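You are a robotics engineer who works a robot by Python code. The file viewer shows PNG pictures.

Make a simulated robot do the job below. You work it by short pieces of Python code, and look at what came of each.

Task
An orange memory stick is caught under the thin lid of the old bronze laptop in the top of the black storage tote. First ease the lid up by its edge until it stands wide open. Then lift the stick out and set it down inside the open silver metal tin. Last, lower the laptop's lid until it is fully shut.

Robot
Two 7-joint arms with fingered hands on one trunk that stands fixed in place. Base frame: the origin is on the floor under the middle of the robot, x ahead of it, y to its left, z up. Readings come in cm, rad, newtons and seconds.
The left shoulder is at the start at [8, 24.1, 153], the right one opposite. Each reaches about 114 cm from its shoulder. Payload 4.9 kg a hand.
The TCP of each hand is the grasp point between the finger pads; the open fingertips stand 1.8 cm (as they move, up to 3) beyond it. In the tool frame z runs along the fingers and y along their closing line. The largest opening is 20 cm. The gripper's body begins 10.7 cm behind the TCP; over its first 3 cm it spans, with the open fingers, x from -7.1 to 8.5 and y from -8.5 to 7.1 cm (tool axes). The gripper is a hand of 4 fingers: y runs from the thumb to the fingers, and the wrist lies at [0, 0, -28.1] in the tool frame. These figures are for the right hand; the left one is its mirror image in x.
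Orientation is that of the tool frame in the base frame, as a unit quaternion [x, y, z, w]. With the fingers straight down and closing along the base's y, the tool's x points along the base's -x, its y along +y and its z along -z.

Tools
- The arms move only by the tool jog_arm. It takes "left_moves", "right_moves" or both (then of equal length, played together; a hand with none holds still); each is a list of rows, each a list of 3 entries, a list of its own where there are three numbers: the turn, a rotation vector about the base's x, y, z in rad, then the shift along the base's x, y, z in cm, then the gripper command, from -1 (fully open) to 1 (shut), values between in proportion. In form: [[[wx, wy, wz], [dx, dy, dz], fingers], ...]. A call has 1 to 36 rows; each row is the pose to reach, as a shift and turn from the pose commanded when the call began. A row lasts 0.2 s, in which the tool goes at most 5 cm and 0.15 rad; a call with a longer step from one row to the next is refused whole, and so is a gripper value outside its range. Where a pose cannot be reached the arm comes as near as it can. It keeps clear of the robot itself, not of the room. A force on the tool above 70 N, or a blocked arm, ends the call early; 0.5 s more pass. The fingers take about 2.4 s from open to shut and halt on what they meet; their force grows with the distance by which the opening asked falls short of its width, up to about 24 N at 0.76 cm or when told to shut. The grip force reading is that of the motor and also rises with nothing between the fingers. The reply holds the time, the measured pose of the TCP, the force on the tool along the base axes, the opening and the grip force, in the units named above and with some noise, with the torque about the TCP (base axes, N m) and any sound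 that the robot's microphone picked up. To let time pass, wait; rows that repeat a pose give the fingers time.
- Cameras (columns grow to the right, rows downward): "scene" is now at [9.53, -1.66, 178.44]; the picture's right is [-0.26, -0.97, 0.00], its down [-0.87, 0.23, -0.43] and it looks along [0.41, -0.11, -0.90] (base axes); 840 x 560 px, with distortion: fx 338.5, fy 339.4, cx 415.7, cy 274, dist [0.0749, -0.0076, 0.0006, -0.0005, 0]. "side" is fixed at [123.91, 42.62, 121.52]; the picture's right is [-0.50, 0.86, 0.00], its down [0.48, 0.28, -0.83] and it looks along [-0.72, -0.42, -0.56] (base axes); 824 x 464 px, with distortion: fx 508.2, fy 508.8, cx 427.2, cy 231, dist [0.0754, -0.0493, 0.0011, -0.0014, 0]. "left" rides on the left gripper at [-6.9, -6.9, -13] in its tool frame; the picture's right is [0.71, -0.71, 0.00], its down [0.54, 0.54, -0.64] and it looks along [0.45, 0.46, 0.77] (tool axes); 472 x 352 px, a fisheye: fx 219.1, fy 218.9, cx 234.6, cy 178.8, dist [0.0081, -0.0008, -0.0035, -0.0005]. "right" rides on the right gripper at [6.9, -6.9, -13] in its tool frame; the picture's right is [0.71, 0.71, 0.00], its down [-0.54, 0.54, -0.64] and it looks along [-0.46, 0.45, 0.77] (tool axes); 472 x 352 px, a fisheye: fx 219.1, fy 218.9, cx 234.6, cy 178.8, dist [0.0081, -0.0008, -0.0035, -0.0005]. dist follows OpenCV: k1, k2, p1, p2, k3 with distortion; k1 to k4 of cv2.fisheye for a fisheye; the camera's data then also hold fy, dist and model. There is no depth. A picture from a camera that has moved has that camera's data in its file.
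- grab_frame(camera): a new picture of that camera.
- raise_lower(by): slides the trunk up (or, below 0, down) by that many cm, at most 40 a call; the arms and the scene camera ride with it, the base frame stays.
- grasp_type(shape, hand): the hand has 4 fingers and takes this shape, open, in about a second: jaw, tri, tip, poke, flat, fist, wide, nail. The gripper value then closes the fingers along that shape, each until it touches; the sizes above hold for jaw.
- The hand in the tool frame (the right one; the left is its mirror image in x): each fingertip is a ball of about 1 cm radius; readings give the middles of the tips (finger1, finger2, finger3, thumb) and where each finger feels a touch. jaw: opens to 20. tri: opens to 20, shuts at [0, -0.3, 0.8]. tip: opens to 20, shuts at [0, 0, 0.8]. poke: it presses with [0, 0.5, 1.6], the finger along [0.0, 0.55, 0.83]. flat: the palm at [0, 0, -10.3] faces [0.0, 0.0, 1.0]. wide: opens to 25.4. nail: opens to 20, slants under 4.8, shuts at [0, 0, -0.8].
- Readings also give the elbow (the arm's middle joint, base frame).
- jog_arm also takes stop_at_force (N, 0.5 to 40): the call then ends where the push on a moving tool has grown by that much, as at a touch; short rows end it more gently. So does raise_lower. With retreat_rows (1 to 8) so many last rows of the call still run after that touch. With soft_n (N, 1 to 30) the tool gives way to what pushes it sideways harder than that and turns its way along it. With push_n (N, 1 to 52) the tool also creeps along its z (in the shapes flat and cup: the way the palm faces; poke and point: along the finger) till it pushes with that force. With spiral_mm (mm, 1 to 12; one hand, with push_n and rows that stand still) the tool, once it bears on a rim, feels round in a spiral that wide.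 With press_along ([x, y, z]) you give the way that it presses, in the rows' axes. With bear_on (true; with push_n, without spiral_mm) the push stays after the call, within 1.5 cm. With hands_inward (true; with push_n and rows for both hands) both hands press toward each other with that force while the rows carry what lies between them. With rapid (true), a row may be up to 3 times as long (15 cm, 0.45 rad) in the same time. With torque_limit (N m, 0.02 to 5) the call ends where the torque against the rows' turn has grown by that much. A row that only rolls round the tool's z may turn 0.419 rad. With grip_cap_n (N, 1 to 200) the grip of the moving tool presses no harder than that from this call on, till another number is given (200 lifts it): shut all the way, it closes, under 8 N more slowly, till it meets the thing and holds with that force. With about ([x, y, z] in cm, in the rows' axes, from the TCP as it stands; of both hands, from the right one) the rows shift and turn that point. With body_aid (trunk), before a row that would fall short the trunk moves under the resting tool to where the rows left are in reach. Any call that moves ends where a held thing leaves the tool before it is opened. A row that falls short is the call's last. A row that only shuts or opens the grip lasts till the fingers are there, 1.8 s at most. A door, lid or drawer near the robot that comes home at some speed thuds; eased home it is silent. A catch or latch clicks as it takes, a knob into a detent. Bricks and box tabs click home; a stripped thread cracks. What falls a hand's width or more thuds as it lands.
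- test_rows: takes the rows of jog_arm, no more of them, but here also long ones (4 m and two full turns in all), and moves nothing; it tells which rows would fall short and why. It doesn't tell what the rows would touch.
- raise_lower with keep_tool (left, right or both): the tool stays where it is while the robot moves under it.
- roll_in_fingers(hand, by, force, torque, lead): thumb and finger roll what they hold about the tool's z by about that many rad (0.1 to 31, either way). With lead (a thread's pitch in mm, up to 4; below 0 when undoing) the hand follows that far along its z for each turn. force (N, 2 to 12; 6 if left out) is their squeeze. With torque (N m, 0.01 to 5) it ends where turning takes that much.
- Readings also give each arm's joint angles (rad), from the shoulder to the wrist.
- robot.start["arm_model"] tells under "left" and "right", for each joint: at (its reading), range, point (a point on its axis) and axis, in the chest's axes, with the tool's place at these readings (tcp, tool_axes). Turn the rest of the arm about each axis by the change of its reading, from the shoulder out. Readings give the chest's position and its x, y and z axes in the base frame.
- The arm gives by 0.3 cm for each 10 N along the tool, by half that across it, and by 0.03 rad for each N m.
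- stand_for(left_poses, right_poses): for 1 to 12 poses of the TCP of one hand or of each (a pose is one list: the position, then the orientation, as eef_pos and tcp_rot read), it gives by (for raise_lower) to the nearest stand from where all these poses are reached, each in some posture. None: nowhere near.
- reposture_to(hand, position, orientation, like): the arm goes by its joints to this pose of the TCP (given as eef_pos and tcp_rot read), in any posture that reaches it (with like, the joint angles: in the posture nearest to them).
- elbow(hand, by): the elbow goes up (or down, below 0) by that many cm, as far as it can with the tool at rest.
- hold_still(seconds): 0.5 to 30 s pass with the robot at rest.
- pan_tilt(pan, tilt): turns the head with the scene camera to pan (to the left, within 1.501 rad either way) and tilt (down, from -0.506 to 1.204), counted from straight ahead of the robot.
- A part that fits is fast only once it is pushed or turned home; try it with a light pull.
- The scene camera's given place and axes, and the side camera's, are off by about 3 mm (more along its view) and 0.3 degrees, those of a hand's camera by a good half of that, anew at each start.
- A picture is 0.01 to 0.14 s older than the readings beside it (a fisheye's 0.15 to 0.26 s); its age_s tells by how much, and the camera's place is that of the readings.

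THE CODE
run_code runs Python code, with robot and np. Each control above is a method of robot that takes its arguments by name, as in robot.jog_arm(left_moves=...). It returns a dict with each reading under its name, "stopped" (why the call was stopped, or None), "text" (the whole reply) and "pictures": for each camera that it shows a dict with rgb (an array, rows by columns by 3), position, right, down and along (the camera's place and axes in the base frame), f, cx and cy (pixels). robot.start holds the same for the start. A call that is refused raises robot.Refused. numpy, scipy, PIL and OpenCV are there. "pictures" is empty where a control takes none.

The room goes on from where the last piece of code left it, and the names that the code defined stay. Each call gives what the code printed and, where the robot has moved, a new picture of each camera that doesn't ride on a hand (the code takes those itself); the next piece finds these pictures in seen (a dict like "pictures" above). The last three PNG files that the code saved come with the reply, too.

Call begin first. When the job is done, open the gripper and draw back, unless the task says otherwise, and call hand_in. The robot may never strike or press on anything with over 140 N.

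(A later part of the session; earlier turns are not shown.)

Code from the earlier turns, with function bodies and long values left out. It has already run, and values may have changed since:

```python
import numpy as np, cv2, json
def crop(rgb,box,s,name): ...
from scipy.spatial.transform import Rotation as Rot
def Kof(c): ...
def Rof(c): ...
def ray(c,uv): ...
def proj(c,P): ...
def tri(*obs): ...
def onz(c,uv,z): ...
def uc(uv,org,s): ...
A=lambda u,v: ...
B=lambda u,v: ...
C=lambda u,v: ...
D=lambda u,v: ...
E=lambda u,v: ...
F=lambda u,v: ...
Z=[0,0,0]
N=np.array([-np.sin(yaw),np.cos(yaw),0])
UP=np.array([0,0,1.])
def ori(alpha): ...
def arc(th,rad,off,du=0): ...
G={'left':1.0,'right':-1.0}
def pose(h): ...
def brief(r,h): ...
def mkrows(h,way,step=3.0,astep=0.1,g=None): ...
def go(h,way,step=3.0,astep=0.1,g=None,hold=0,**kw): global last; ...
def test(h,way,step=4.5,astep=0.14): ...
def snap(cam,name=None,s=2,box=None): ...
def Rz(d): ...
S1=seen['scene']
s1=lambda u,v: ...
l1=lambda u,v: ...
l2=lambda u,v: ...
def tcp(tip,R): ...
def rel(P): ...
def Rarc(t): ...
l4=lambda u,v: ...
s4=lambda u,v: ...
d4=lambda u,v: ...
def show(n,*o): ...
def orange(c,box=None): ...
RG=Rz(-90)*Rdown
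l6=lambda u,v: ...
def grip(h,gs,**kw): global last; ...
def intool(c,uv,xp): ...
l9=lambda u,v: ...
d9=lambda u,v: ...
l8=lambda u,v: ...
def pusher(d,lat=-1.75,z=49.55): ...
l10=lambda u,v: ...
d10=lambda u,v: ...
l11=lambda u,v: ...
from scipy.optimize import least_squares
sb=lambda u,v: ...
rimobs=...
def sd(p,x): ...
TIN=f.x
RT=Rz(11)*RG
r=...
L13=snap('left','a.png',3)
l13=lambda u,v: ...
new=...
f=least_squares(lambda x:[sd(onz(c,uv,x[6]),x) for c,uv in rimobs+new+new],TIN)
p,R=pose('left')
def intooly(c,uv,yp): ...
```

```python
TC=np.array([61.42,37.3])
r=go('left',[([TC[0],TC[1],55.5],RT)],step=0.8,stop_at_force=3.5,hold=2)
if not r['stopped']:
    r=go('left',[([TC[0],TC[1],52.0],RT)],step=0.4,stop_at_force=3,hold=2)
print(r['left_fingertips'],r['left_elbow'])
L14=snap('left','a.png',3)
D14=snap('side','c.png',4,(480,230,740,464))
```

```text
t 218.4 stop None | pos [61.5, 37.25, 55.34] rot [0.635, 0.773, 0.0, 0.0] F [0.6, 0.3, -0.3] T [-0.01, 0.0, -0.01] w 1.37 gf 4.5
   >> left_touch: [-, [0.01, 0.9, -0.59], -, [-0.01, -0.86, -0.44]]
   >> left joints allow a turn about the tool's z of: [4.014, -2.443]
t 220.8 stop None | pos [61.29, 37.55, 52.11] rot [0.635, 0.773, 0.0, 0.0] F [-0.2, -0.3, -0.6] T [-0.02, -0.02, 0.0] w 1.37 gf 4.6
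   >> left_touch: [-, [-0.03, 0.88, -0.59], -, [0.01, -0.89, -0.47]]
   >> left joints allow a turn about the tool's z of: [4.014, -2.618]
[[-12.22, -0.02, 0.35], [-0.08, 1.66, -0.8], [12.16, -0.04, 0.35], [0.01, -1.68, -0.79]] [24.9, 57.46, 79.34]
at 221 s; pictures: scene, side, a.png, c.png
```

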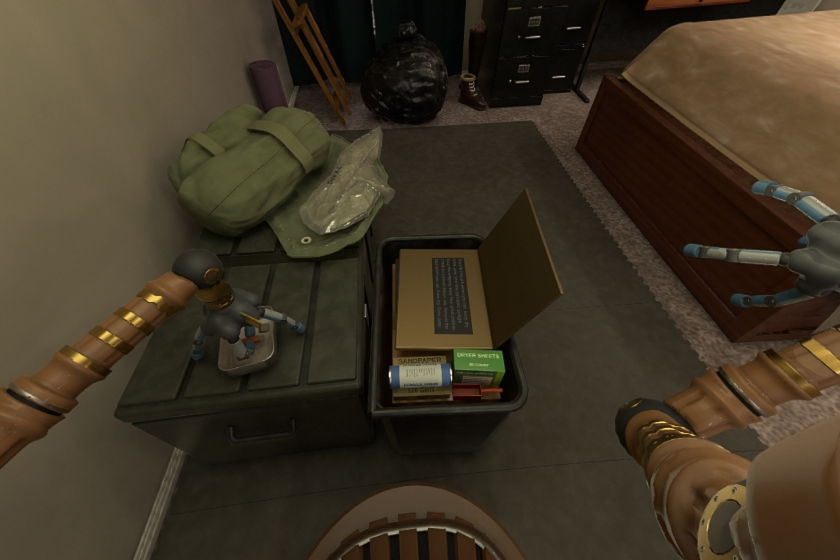

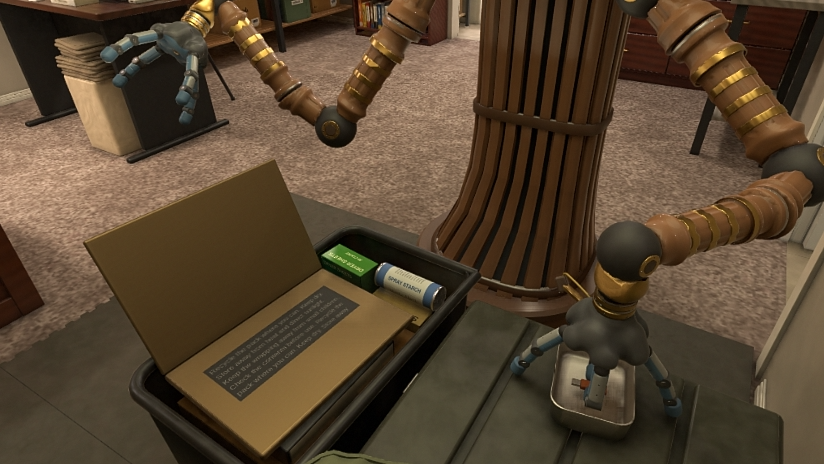

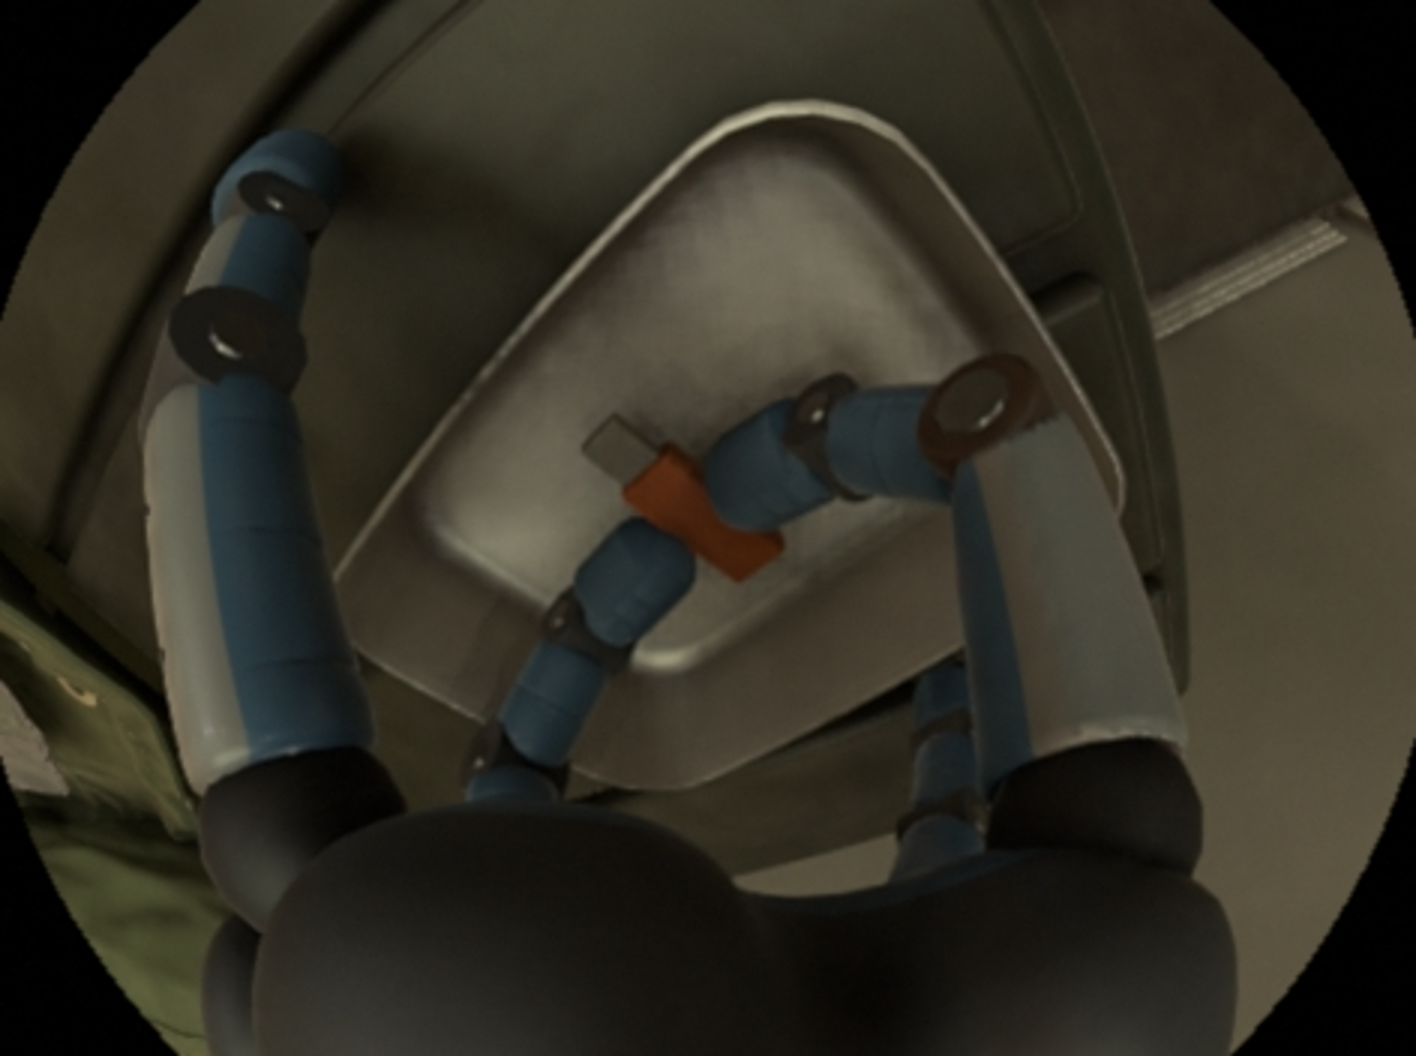

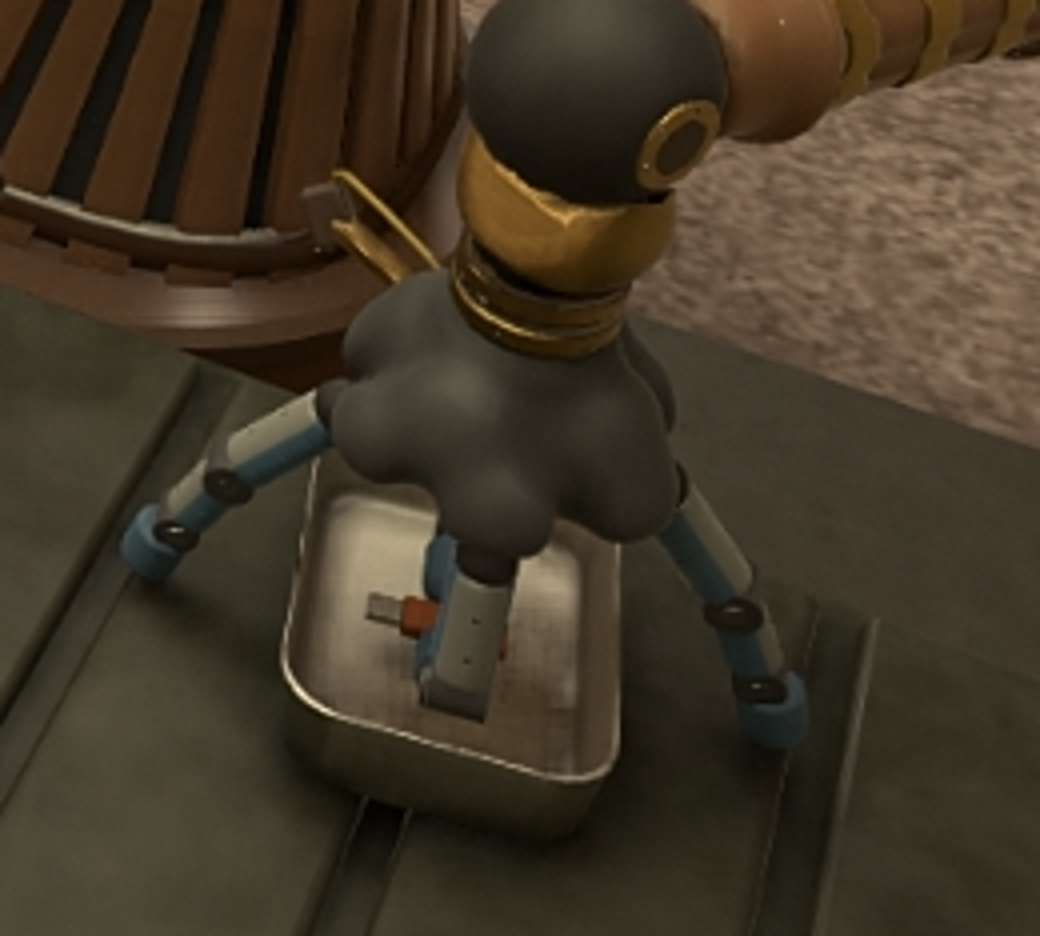

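```python
r=go('left',[([TC[0],TC[1],50.8],RT)],step=0.15,stop_at_force=2.5)
print(r['left_fingertips'])
r=grip('left',[1.0]*5,grip_cap_n=1.5)
L14=snap('left','a.png',3)
```

```text
t 223.2 stop stopped in row 9 (left hand): the force on the tool changed by as much as was asked; the commanded pose now lies on the row's line, as far along as the tool got | pos [61.38, 37.28, 51.29] rot [0.635, 0.773, 0.0, 0.0] F [0.8, 0.1, 1.3] T [-0.02, 0.01, -0.01] w 1.28 gf 4.7
   >> left_touch: [[-12.19, -0.09, 1.2], [-0.01, 0.98, -0.55], [12.21, 0.05, 1.27], [-0.06, -0.82, -0.56]]
   >> left joints allow a turn about the tool's z of: [4.014, -2.618]
   >> stopped in row 9 (left hand): the force on the tool changed by as much as was asked; the commanded pose now lies on the row's line, as far along as the tool got
[[-12.22, -0.02, 0.35], [-0.23, 1.66, -0.66], [12.24, 0.02, 0.32], [-0.03, -1.49, -0.77]]
t 224.4 stop None | pos [61.59, 37.34, 51.1] rot [0.638, 0.77, -0.001, -0.001] F [0.5, -0.3, -0.4] T [-0.01, -0.01, 0.02] w 1.37 gf 1.5
   >> left_touch: [-, [-0.02, 1.01, -0.53], -, [0.01, -0.84, -0.47]]
   >> left joints allow a turn about the tool's z of: [4.014, -2.618]
[[-13.61, -0.01, -0.52], [0.01, 1.89, -0.73], [13.71, -0.01, -0.6], [0.01, -1.64, -0.81]]
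at 224 s; pictures: scene, side, a.png
```

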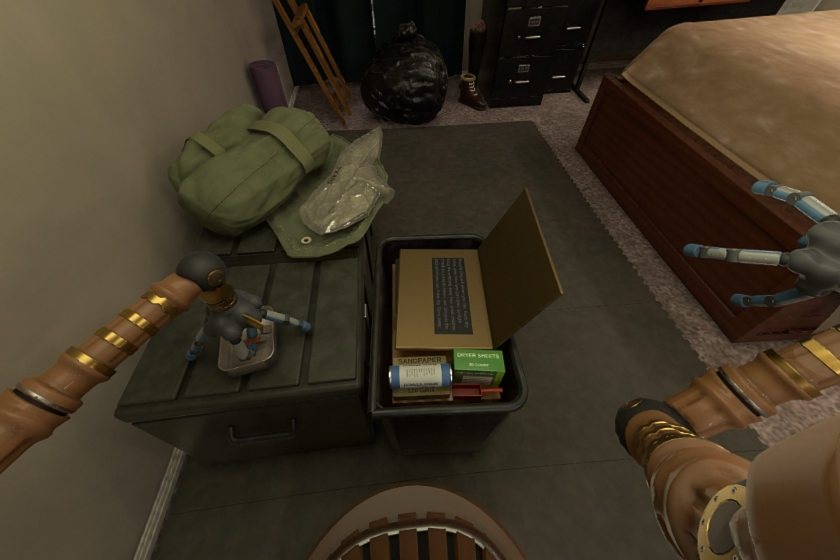

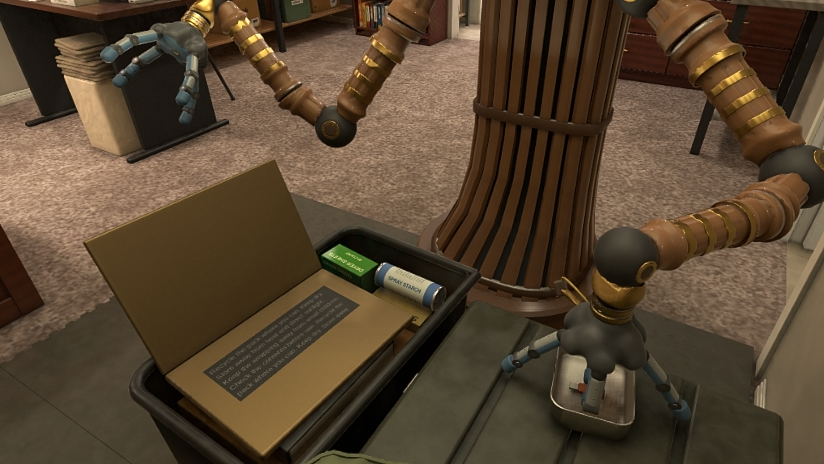

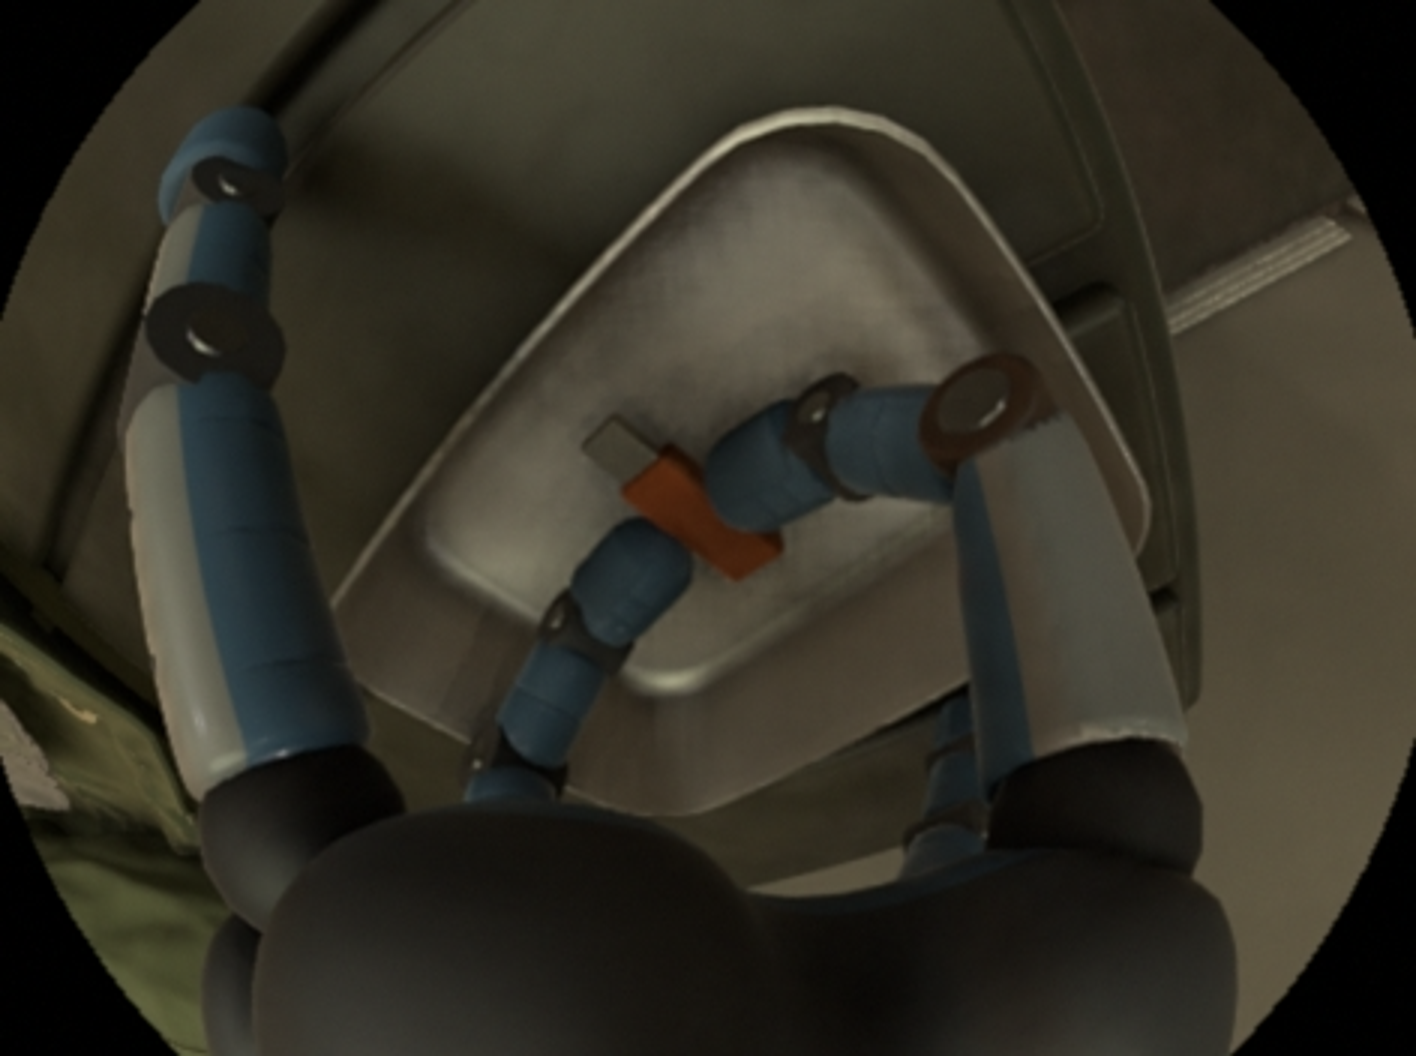

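```python
r=robot.jog_arm(left_moves=[[Z,[-0.1*min(1,i/3),0,-0.12*i],1.0] for i in range(1,13)],stop_at_force=2.5,grip_cap_n=1.2); last=r; brief(r,'left')
print(r['left_fingertips'])
L14=snap('left','a.png',3)
D14=snap('side','c.png',4,(480,230,740,464))
```

```text
t 226.3 stop stopped in row 7 (left hand): the force on the tool changed by as much as was asked; the commanded pose now lies on the row's line, as far along as the tool got | pos [61.42, 37.29, 50.72] rot [0.638, 0.77, 0.0, -0.001] F [-0.5, -0.5, 0.1] T [0.02, -0.02, 0.02] w 1.38 gf 1.6
   >> left_touch: [-, [-0.01, 0.96, -0.48], -, [-0.04, -0.81, -0.5]]
   >> left joints allow a turn about the tool's z of: [4.014, -2.618]
   >> stopped in row 7 (left hand): the force on the tool changed by as much as was asked; the commanded pose now lies on the row's line, as far along as the tool got
[[-13.99, 0.0, -0.91], [0.01, 1.89, -0.73], [14.14, 0.0, -0.76], [0.01, -1.64, -0.81]]
at 226 s; pictures: scene, side, a.png, c.png
```

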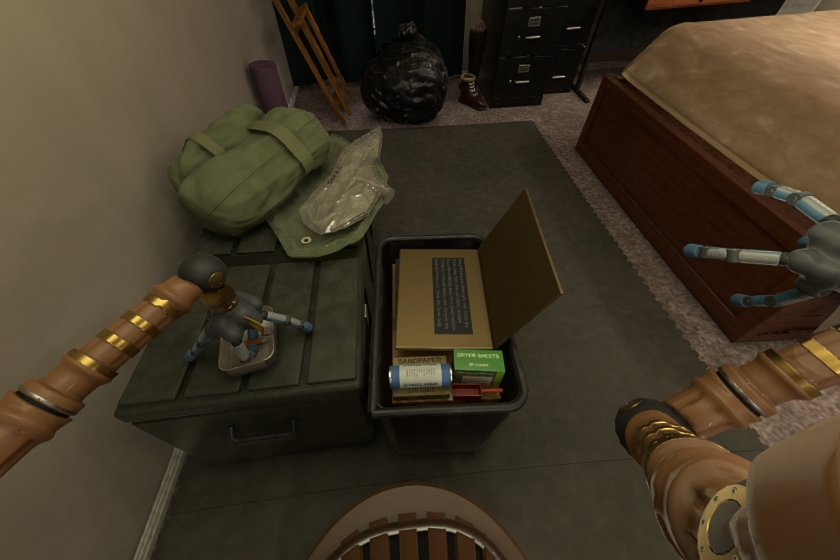

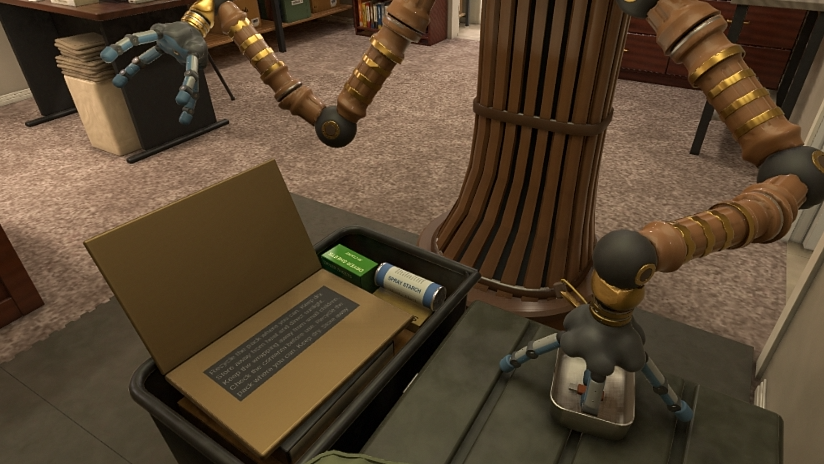

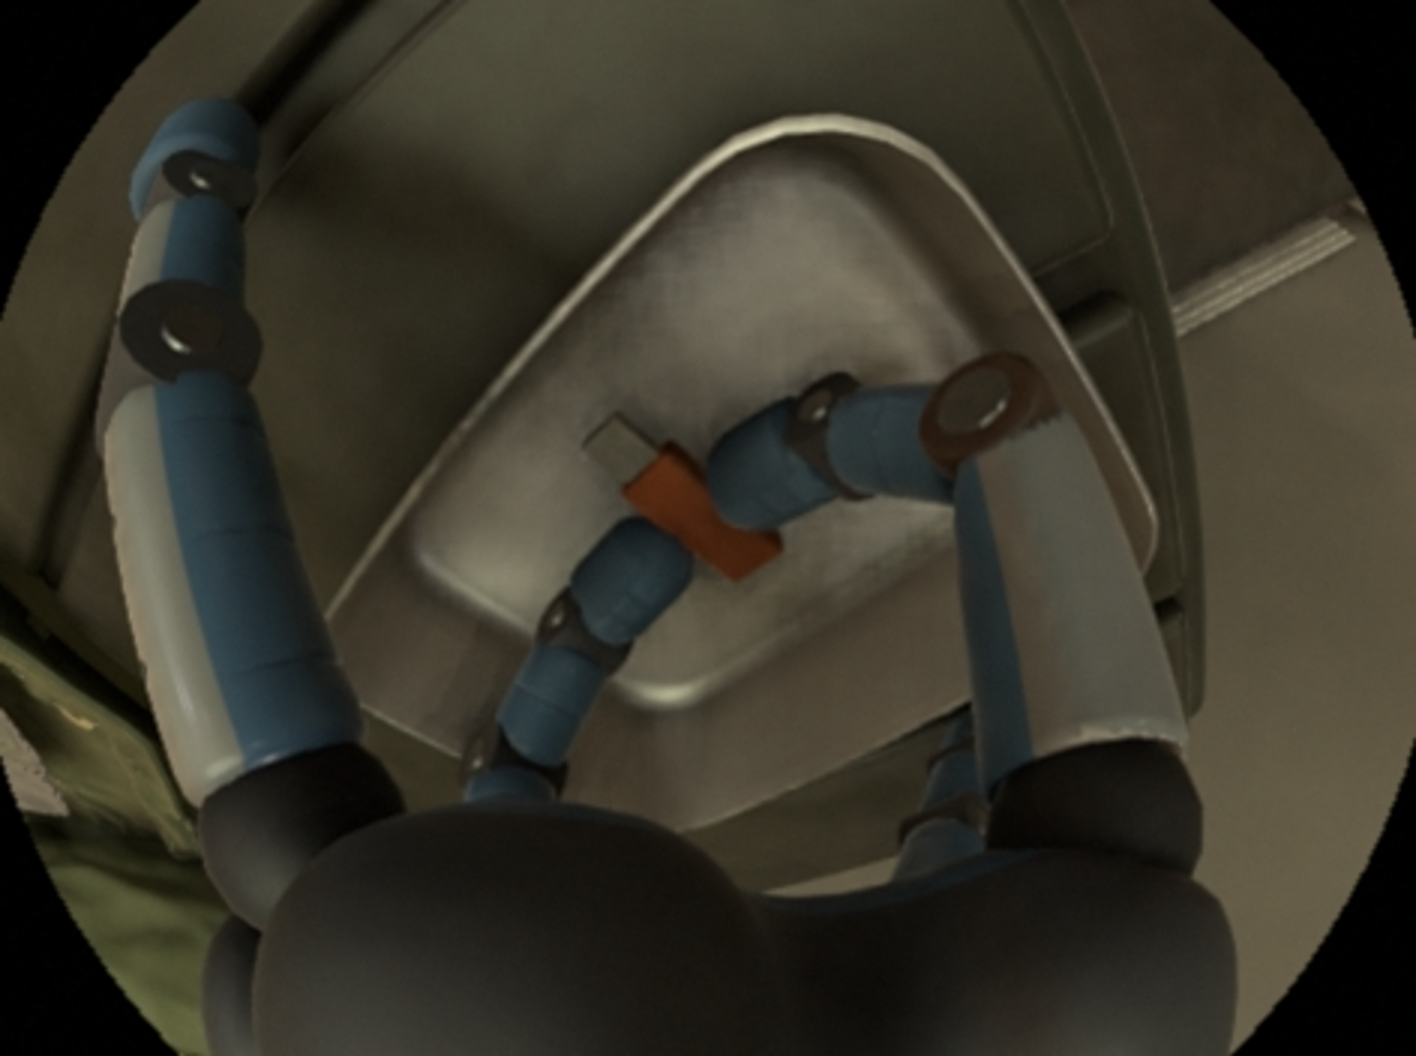

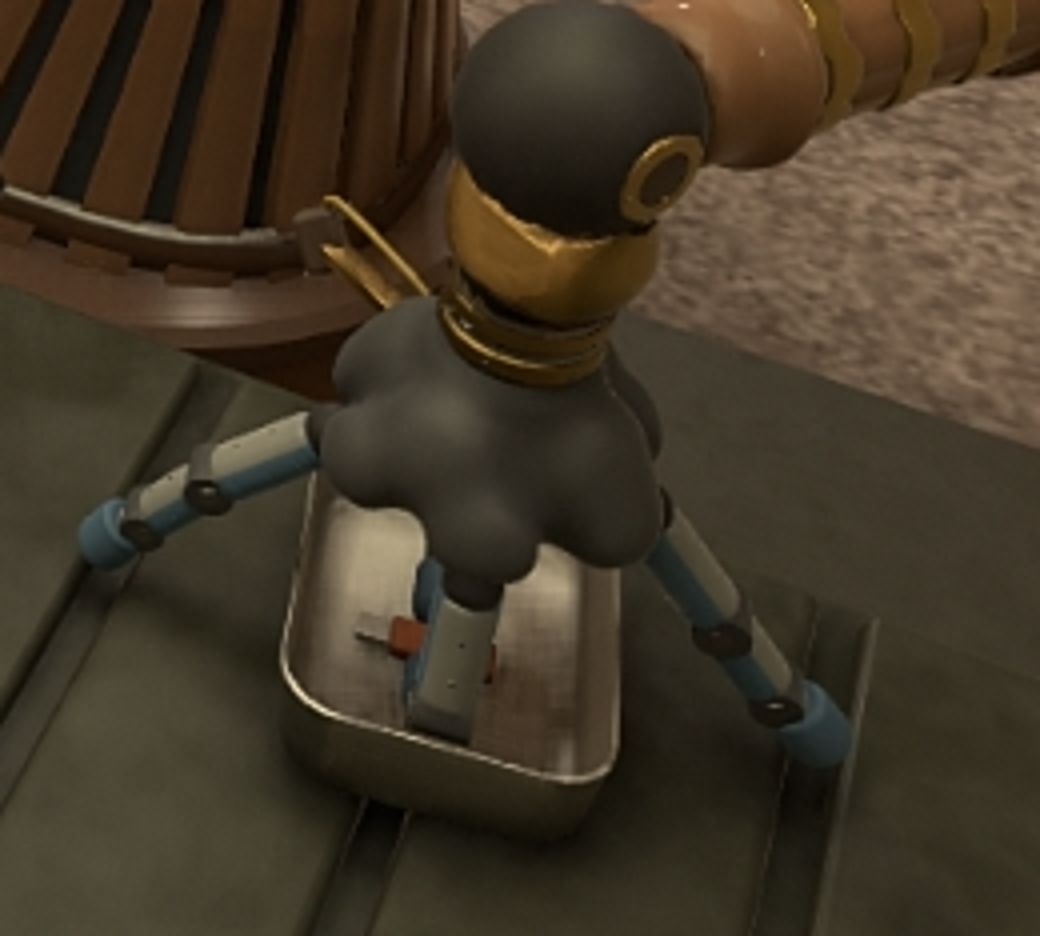

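```python
r=robot.jog_arm(left_moves=[[Z,Z,1.0]]*5,push_n=2); last=r; brief(r,'left'); print(r['left_fingertips'])
L14=snap('left','a.png',6,(160,100,320,220))
```

```text
t 227.5 stop None | pos [61.39, 37.39, 50.74] rot [0.638, 0.77, -0.001, -0.001] F [1.2, 0.0, 1.2] T [0.03, 0.03, -0.01] w 1.39 gf 1.8
   >> left_touch: [-, [-0.05, 1.01, -0.48], -, [-0.01, -0.79, -0.59]]
   >> left joints allow a turn about the tool's z of: [4.014, -2.618]
[[-13.99, 0.0, -0.91], [-0.02, 1.75, -0.76], [14.14, 0.0, -0.76], [0.01, -1.64, -0.81]]
at 228 s; pictures: scene, side, a.png
```

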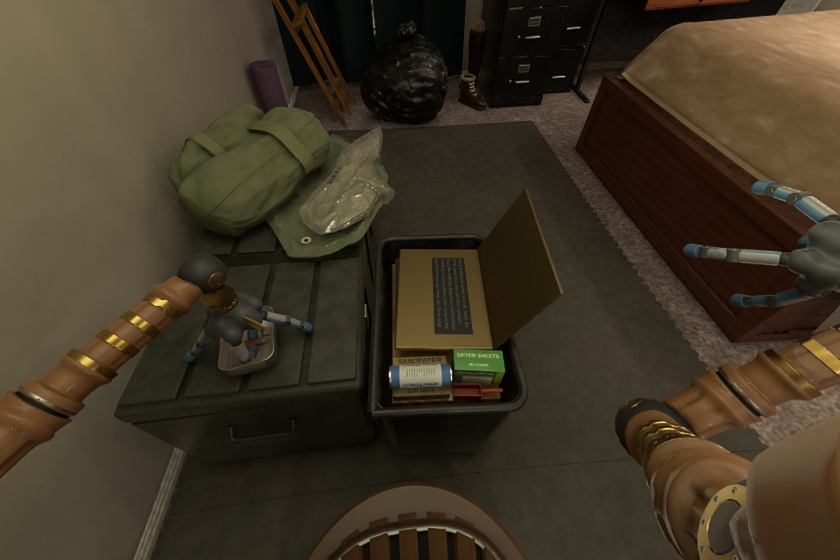

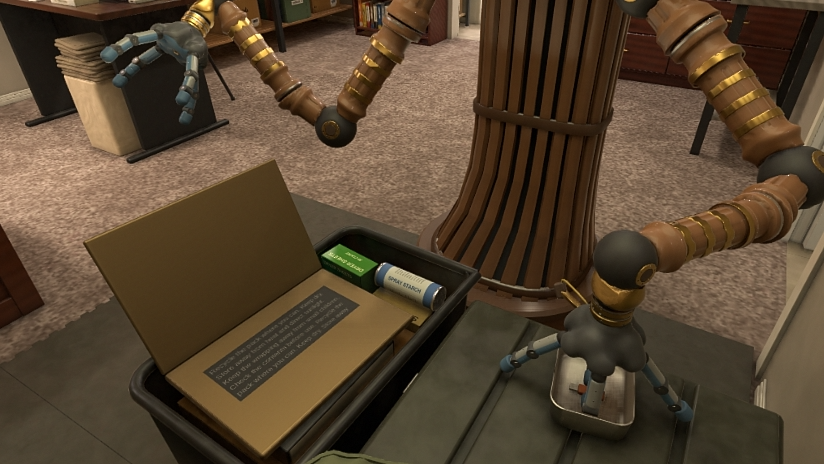

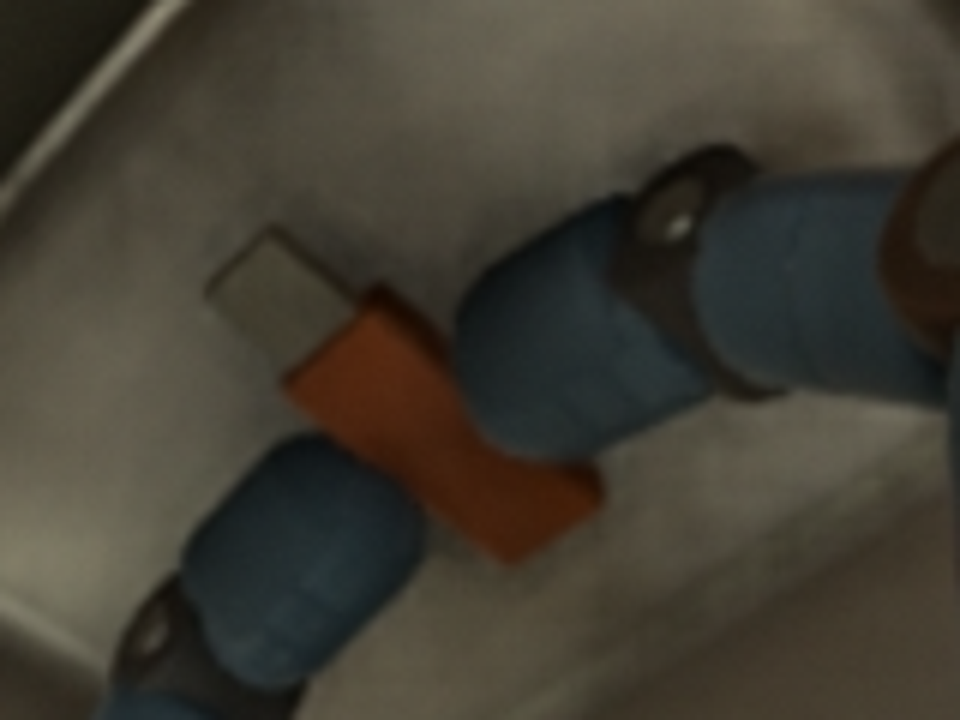

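```python
r=grip('left',[0.76]*3)
if r['left_grip_width']>2.0:
    r=robot.jog_arm(left_moves=[[Z,[0,0,z],0.76] for z in [0.3,0.7,1.2,2,3,4,5.5,7,9,11]],stop_at_force=4); last=r; brief(r,'left')
L14=snap('left','a.png',3)
D14=snap('side','c.png',4,(480,230,740,464))
```

```text
t 230.2 stop None | pos [61.47, 37.35, 50.99] rot [0.638, 0.77, 0.001, 0.001] F [-1.6, -0.5, 12.8] T [-0.02, -0.07, 0.03] w 2.79 gf 1.0
   >> left_touch: [-, [0.01, 8.14, -4.02], -, [0.05, -8.21, -4.04]]
   >> left joints allow a turn about the tool's z of: [4.014, -2.618]
[[-13.99, 0.0, -0.91], [-0.06, 2.63, -0.74], [13.98, 0.05, -0.78], [0.04, -2.36, -0.72]]
t 231.4 stop stopped in row 4 (left hand): the held thing left the tool; the commanded pose is now the measured one | pos [61.45, 37.18, 51.37] rot [0.637, 0.771, 0.0, -0.001] F [-0.4, -0.1, -0.3] T [0.01, 0.01, 0.02] w 2.65 gf 1.6
   >> left joints allow a turn about the tool's z of: [4.014, -2.618]
   >> stopped in row 4 (left hand): the held thing left the tool; the commanded pose is now the measured one
at 231 s; pictures: scene, side, a.png, c.png
```

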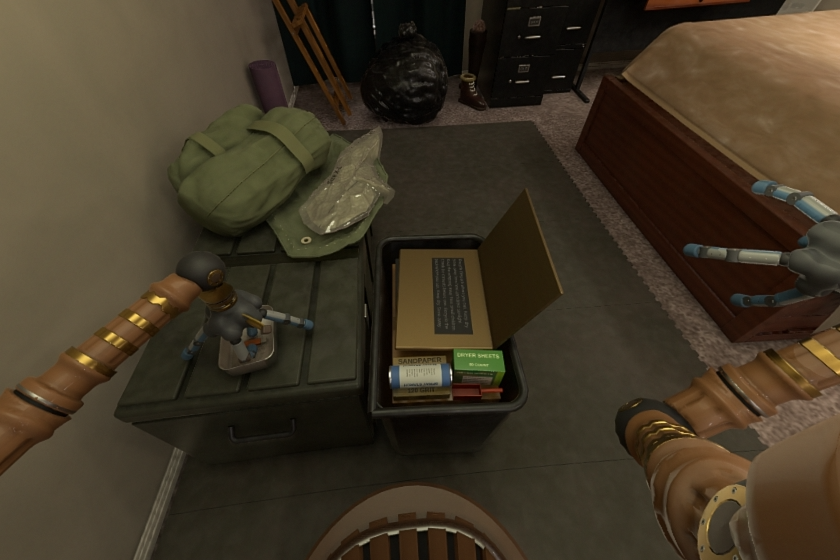

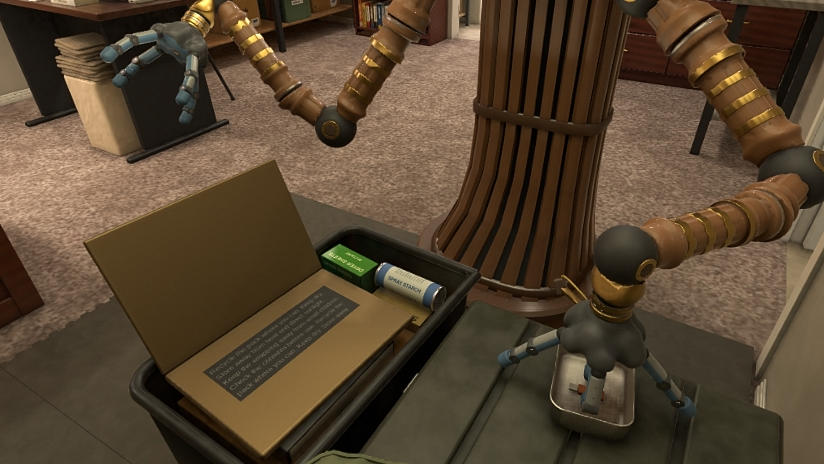

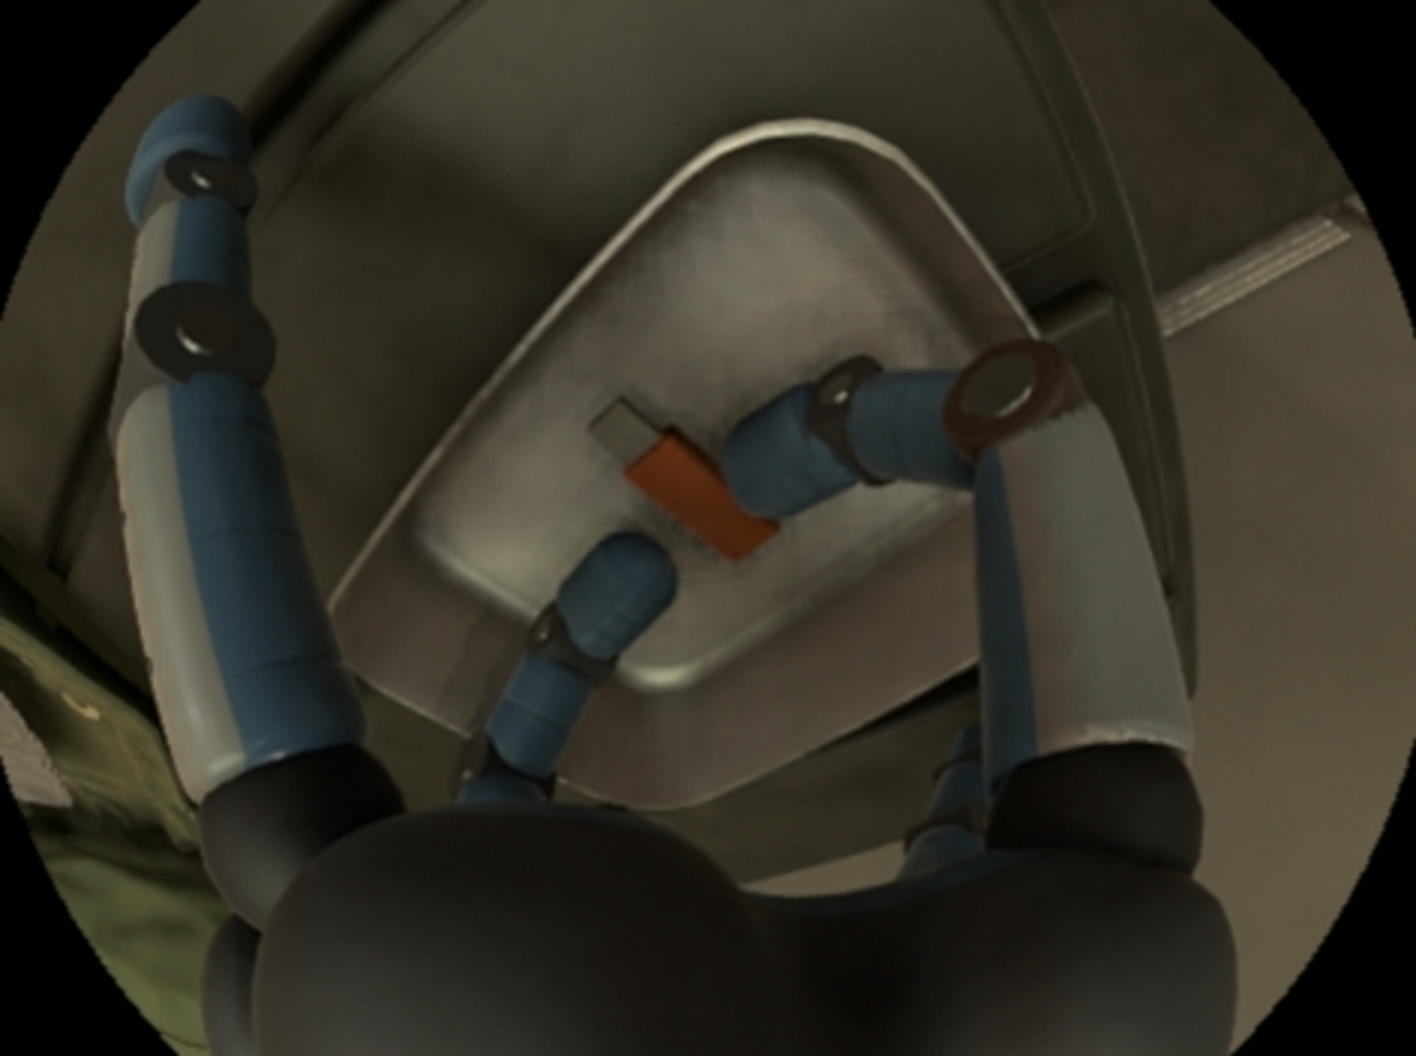

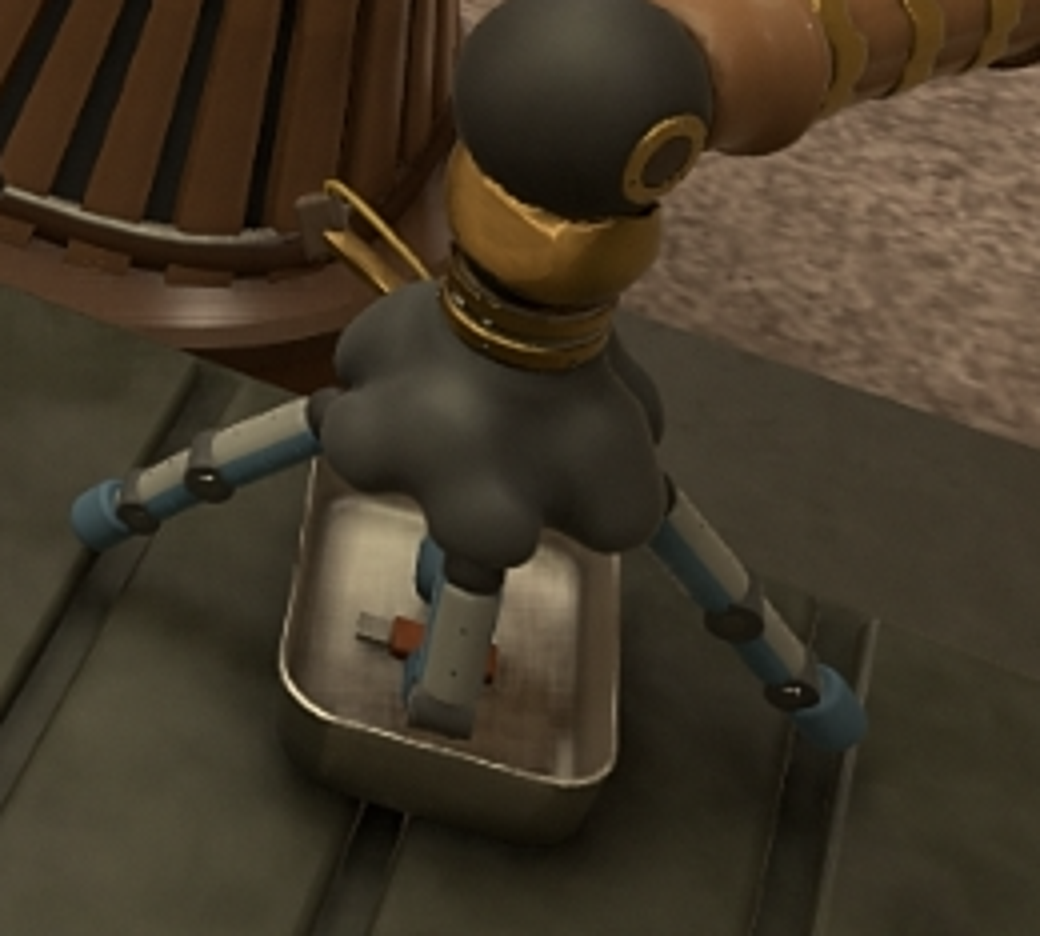

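```python
r=robot.jog_arm(left_moves=[[Z,[0,0,z],0.76] for z in [0.4,1,2,3,4,5.5,7,9,11,13,15]],stop_at_force=4,grip_cap_n=200); last=r; brief(r,'left'); print(r['left_elbow'])
L14=snap('left','a.png',3)
D14=snap('side','c.png',4,(480,230,740,464))
```

```text
t 237.9 stop None | pos [61.32, 37.22, 66.47] rot [0.637, 0.771, 0.0, -0.001] F [-0.8, 0.0, -0.2] T [0.02, 0.01, 0.01] w 2.41 gf 0.0
   >> left joints allow a turn about the tool's z of: [3.84, -2.094]
[27.95, 61.25, 88.71]
at 238 s; pictures: scene, side, a.png, c.png
```

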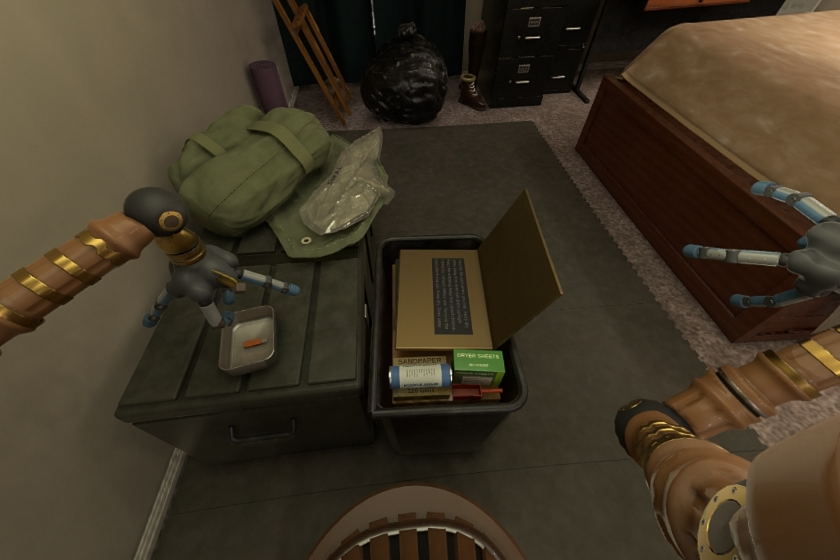

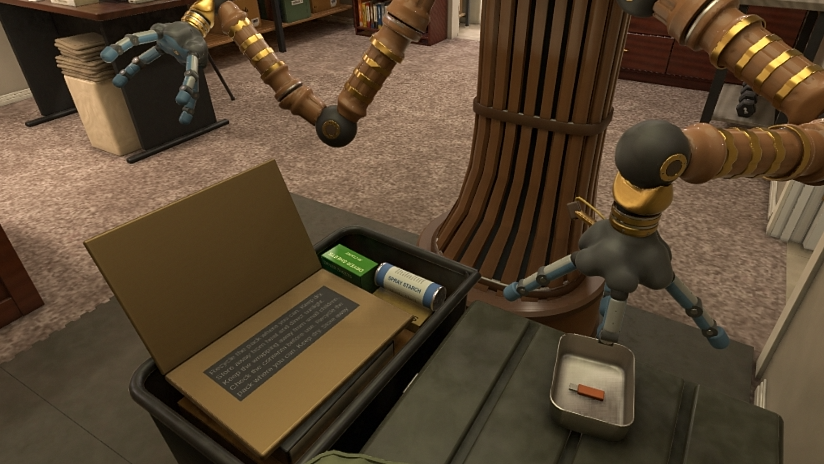

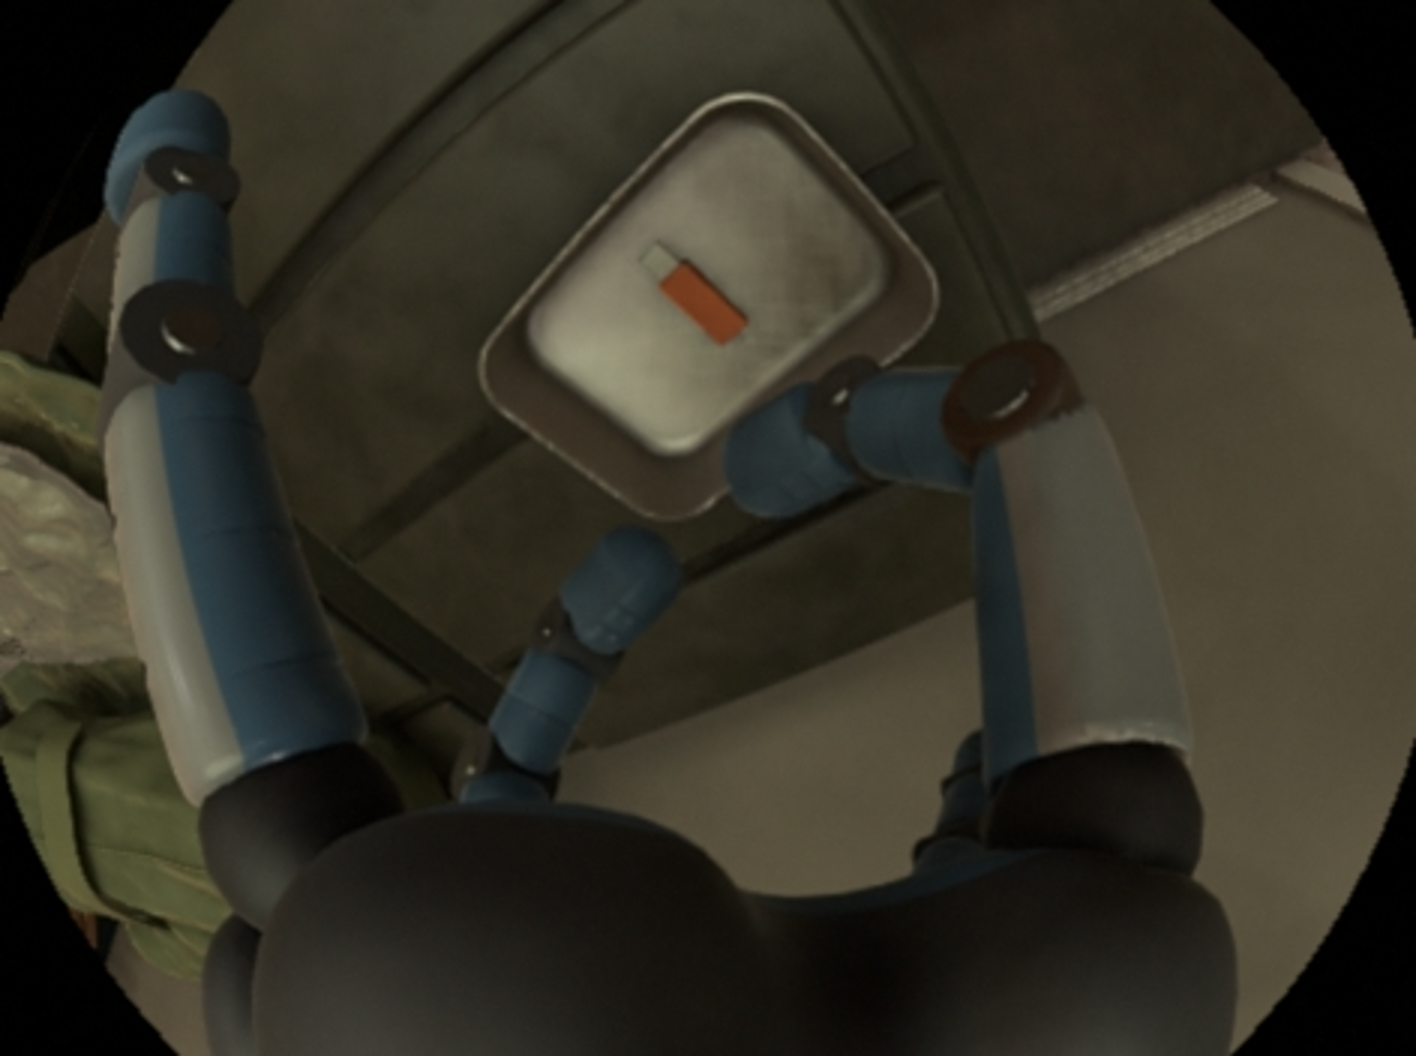

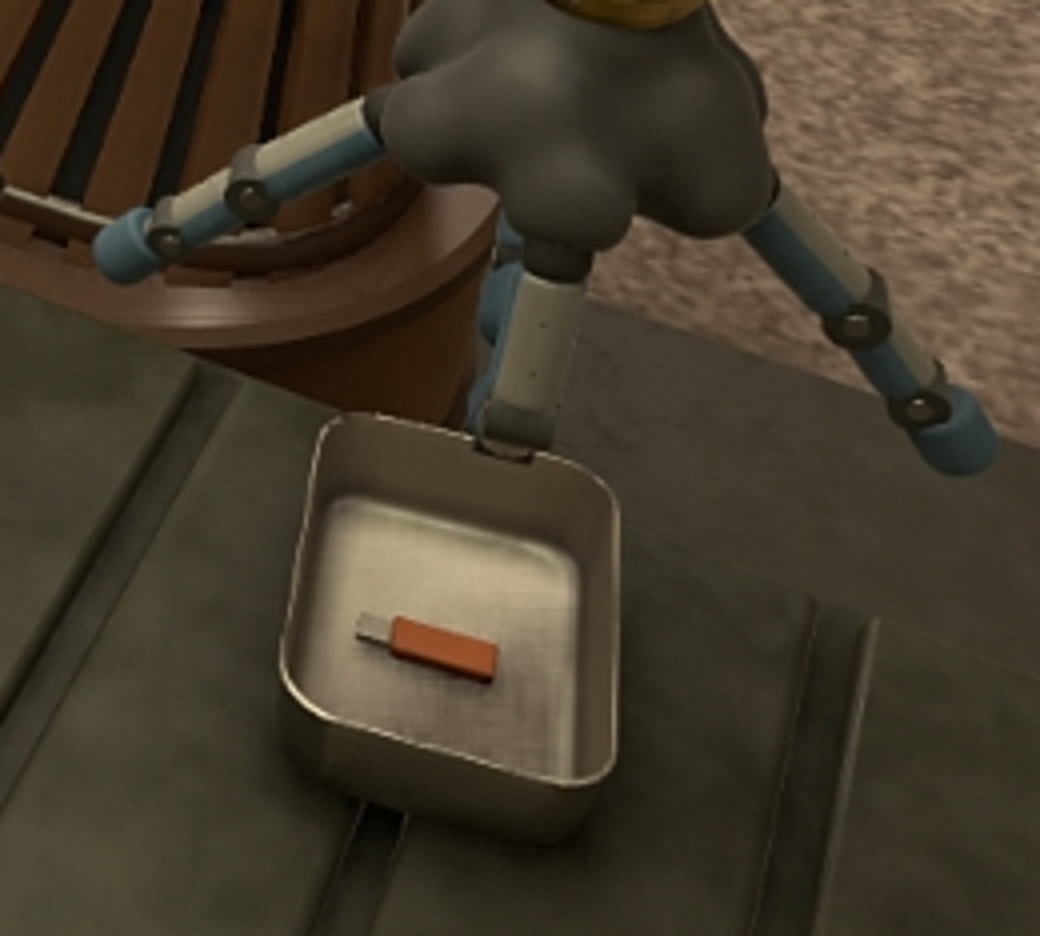

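```python
r=robot.grasp_type(shape='poke',hand='right'); last=r; G['right']=1.0
def oriR(alpha):
    a=np.radians(alpha); z=N*np.cos(a)-UP*np.sin(a); y=N*np.sin(a)+UP*np.cos(a); x=np.cross(y,z)
    return Rot.from_matrix(np.array([x,y,z]).T)
def RC(t): return oriR(np.interp(t,[0,30,112],[82,75,42]))
DC=-1.0
def cl(t,off=2.0,rad=25.3): return (tcp(arc(t,rad,off,DC),RC(t)),RC(t))
w0=[([66,-58,76],RC(112)),cl(113,6)]
print(w0[1][0])
rr=robot.test_rows(right_moves=mkrows('right',w0+[cl(t) for t in range(112,-1,-14)],step=8,astep=0.25)); print(rr['text'])
r=go('right',w0,step=2,astep=0.08,hold=2); print(r['right_elbow'],r['right_fingertips'])
R1=snap('right','a.png',2.5)
s=snap('scene','b.png',3.5,(370,150,680,420))
```

```text
[ 71.429 -44.148  69.013]
every row is in reach
right fingertips at the last pose, as now bent (base frame): [[72.6, -3.4, 53.7], [76.1, -0.6, 54.3], [79.1, -4.1, 54.0], [75.9, -2.8, 49.7]]
t 245.7 stop None | pos [71.66, -44.23, 69.02] rot [0.047, 0.912, 0.408, 0.021] F [-0.2, 0.0, 0.2] T [0.0, 0.01, 0.0] w 0.01 gf 0.1
   >> right joints allow a turn about the tool's z of: [4.887, -1.571]
[28.75, -56.26, 81.67] [[3.33, -0.07, -3.82], [-0.06, 3.4, -3.88], [-3.39, 0.01, -3.79], [-0.01, -0.03, 0.7]]
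at 246 s; pictures: scene, side, a.png, b.png
```

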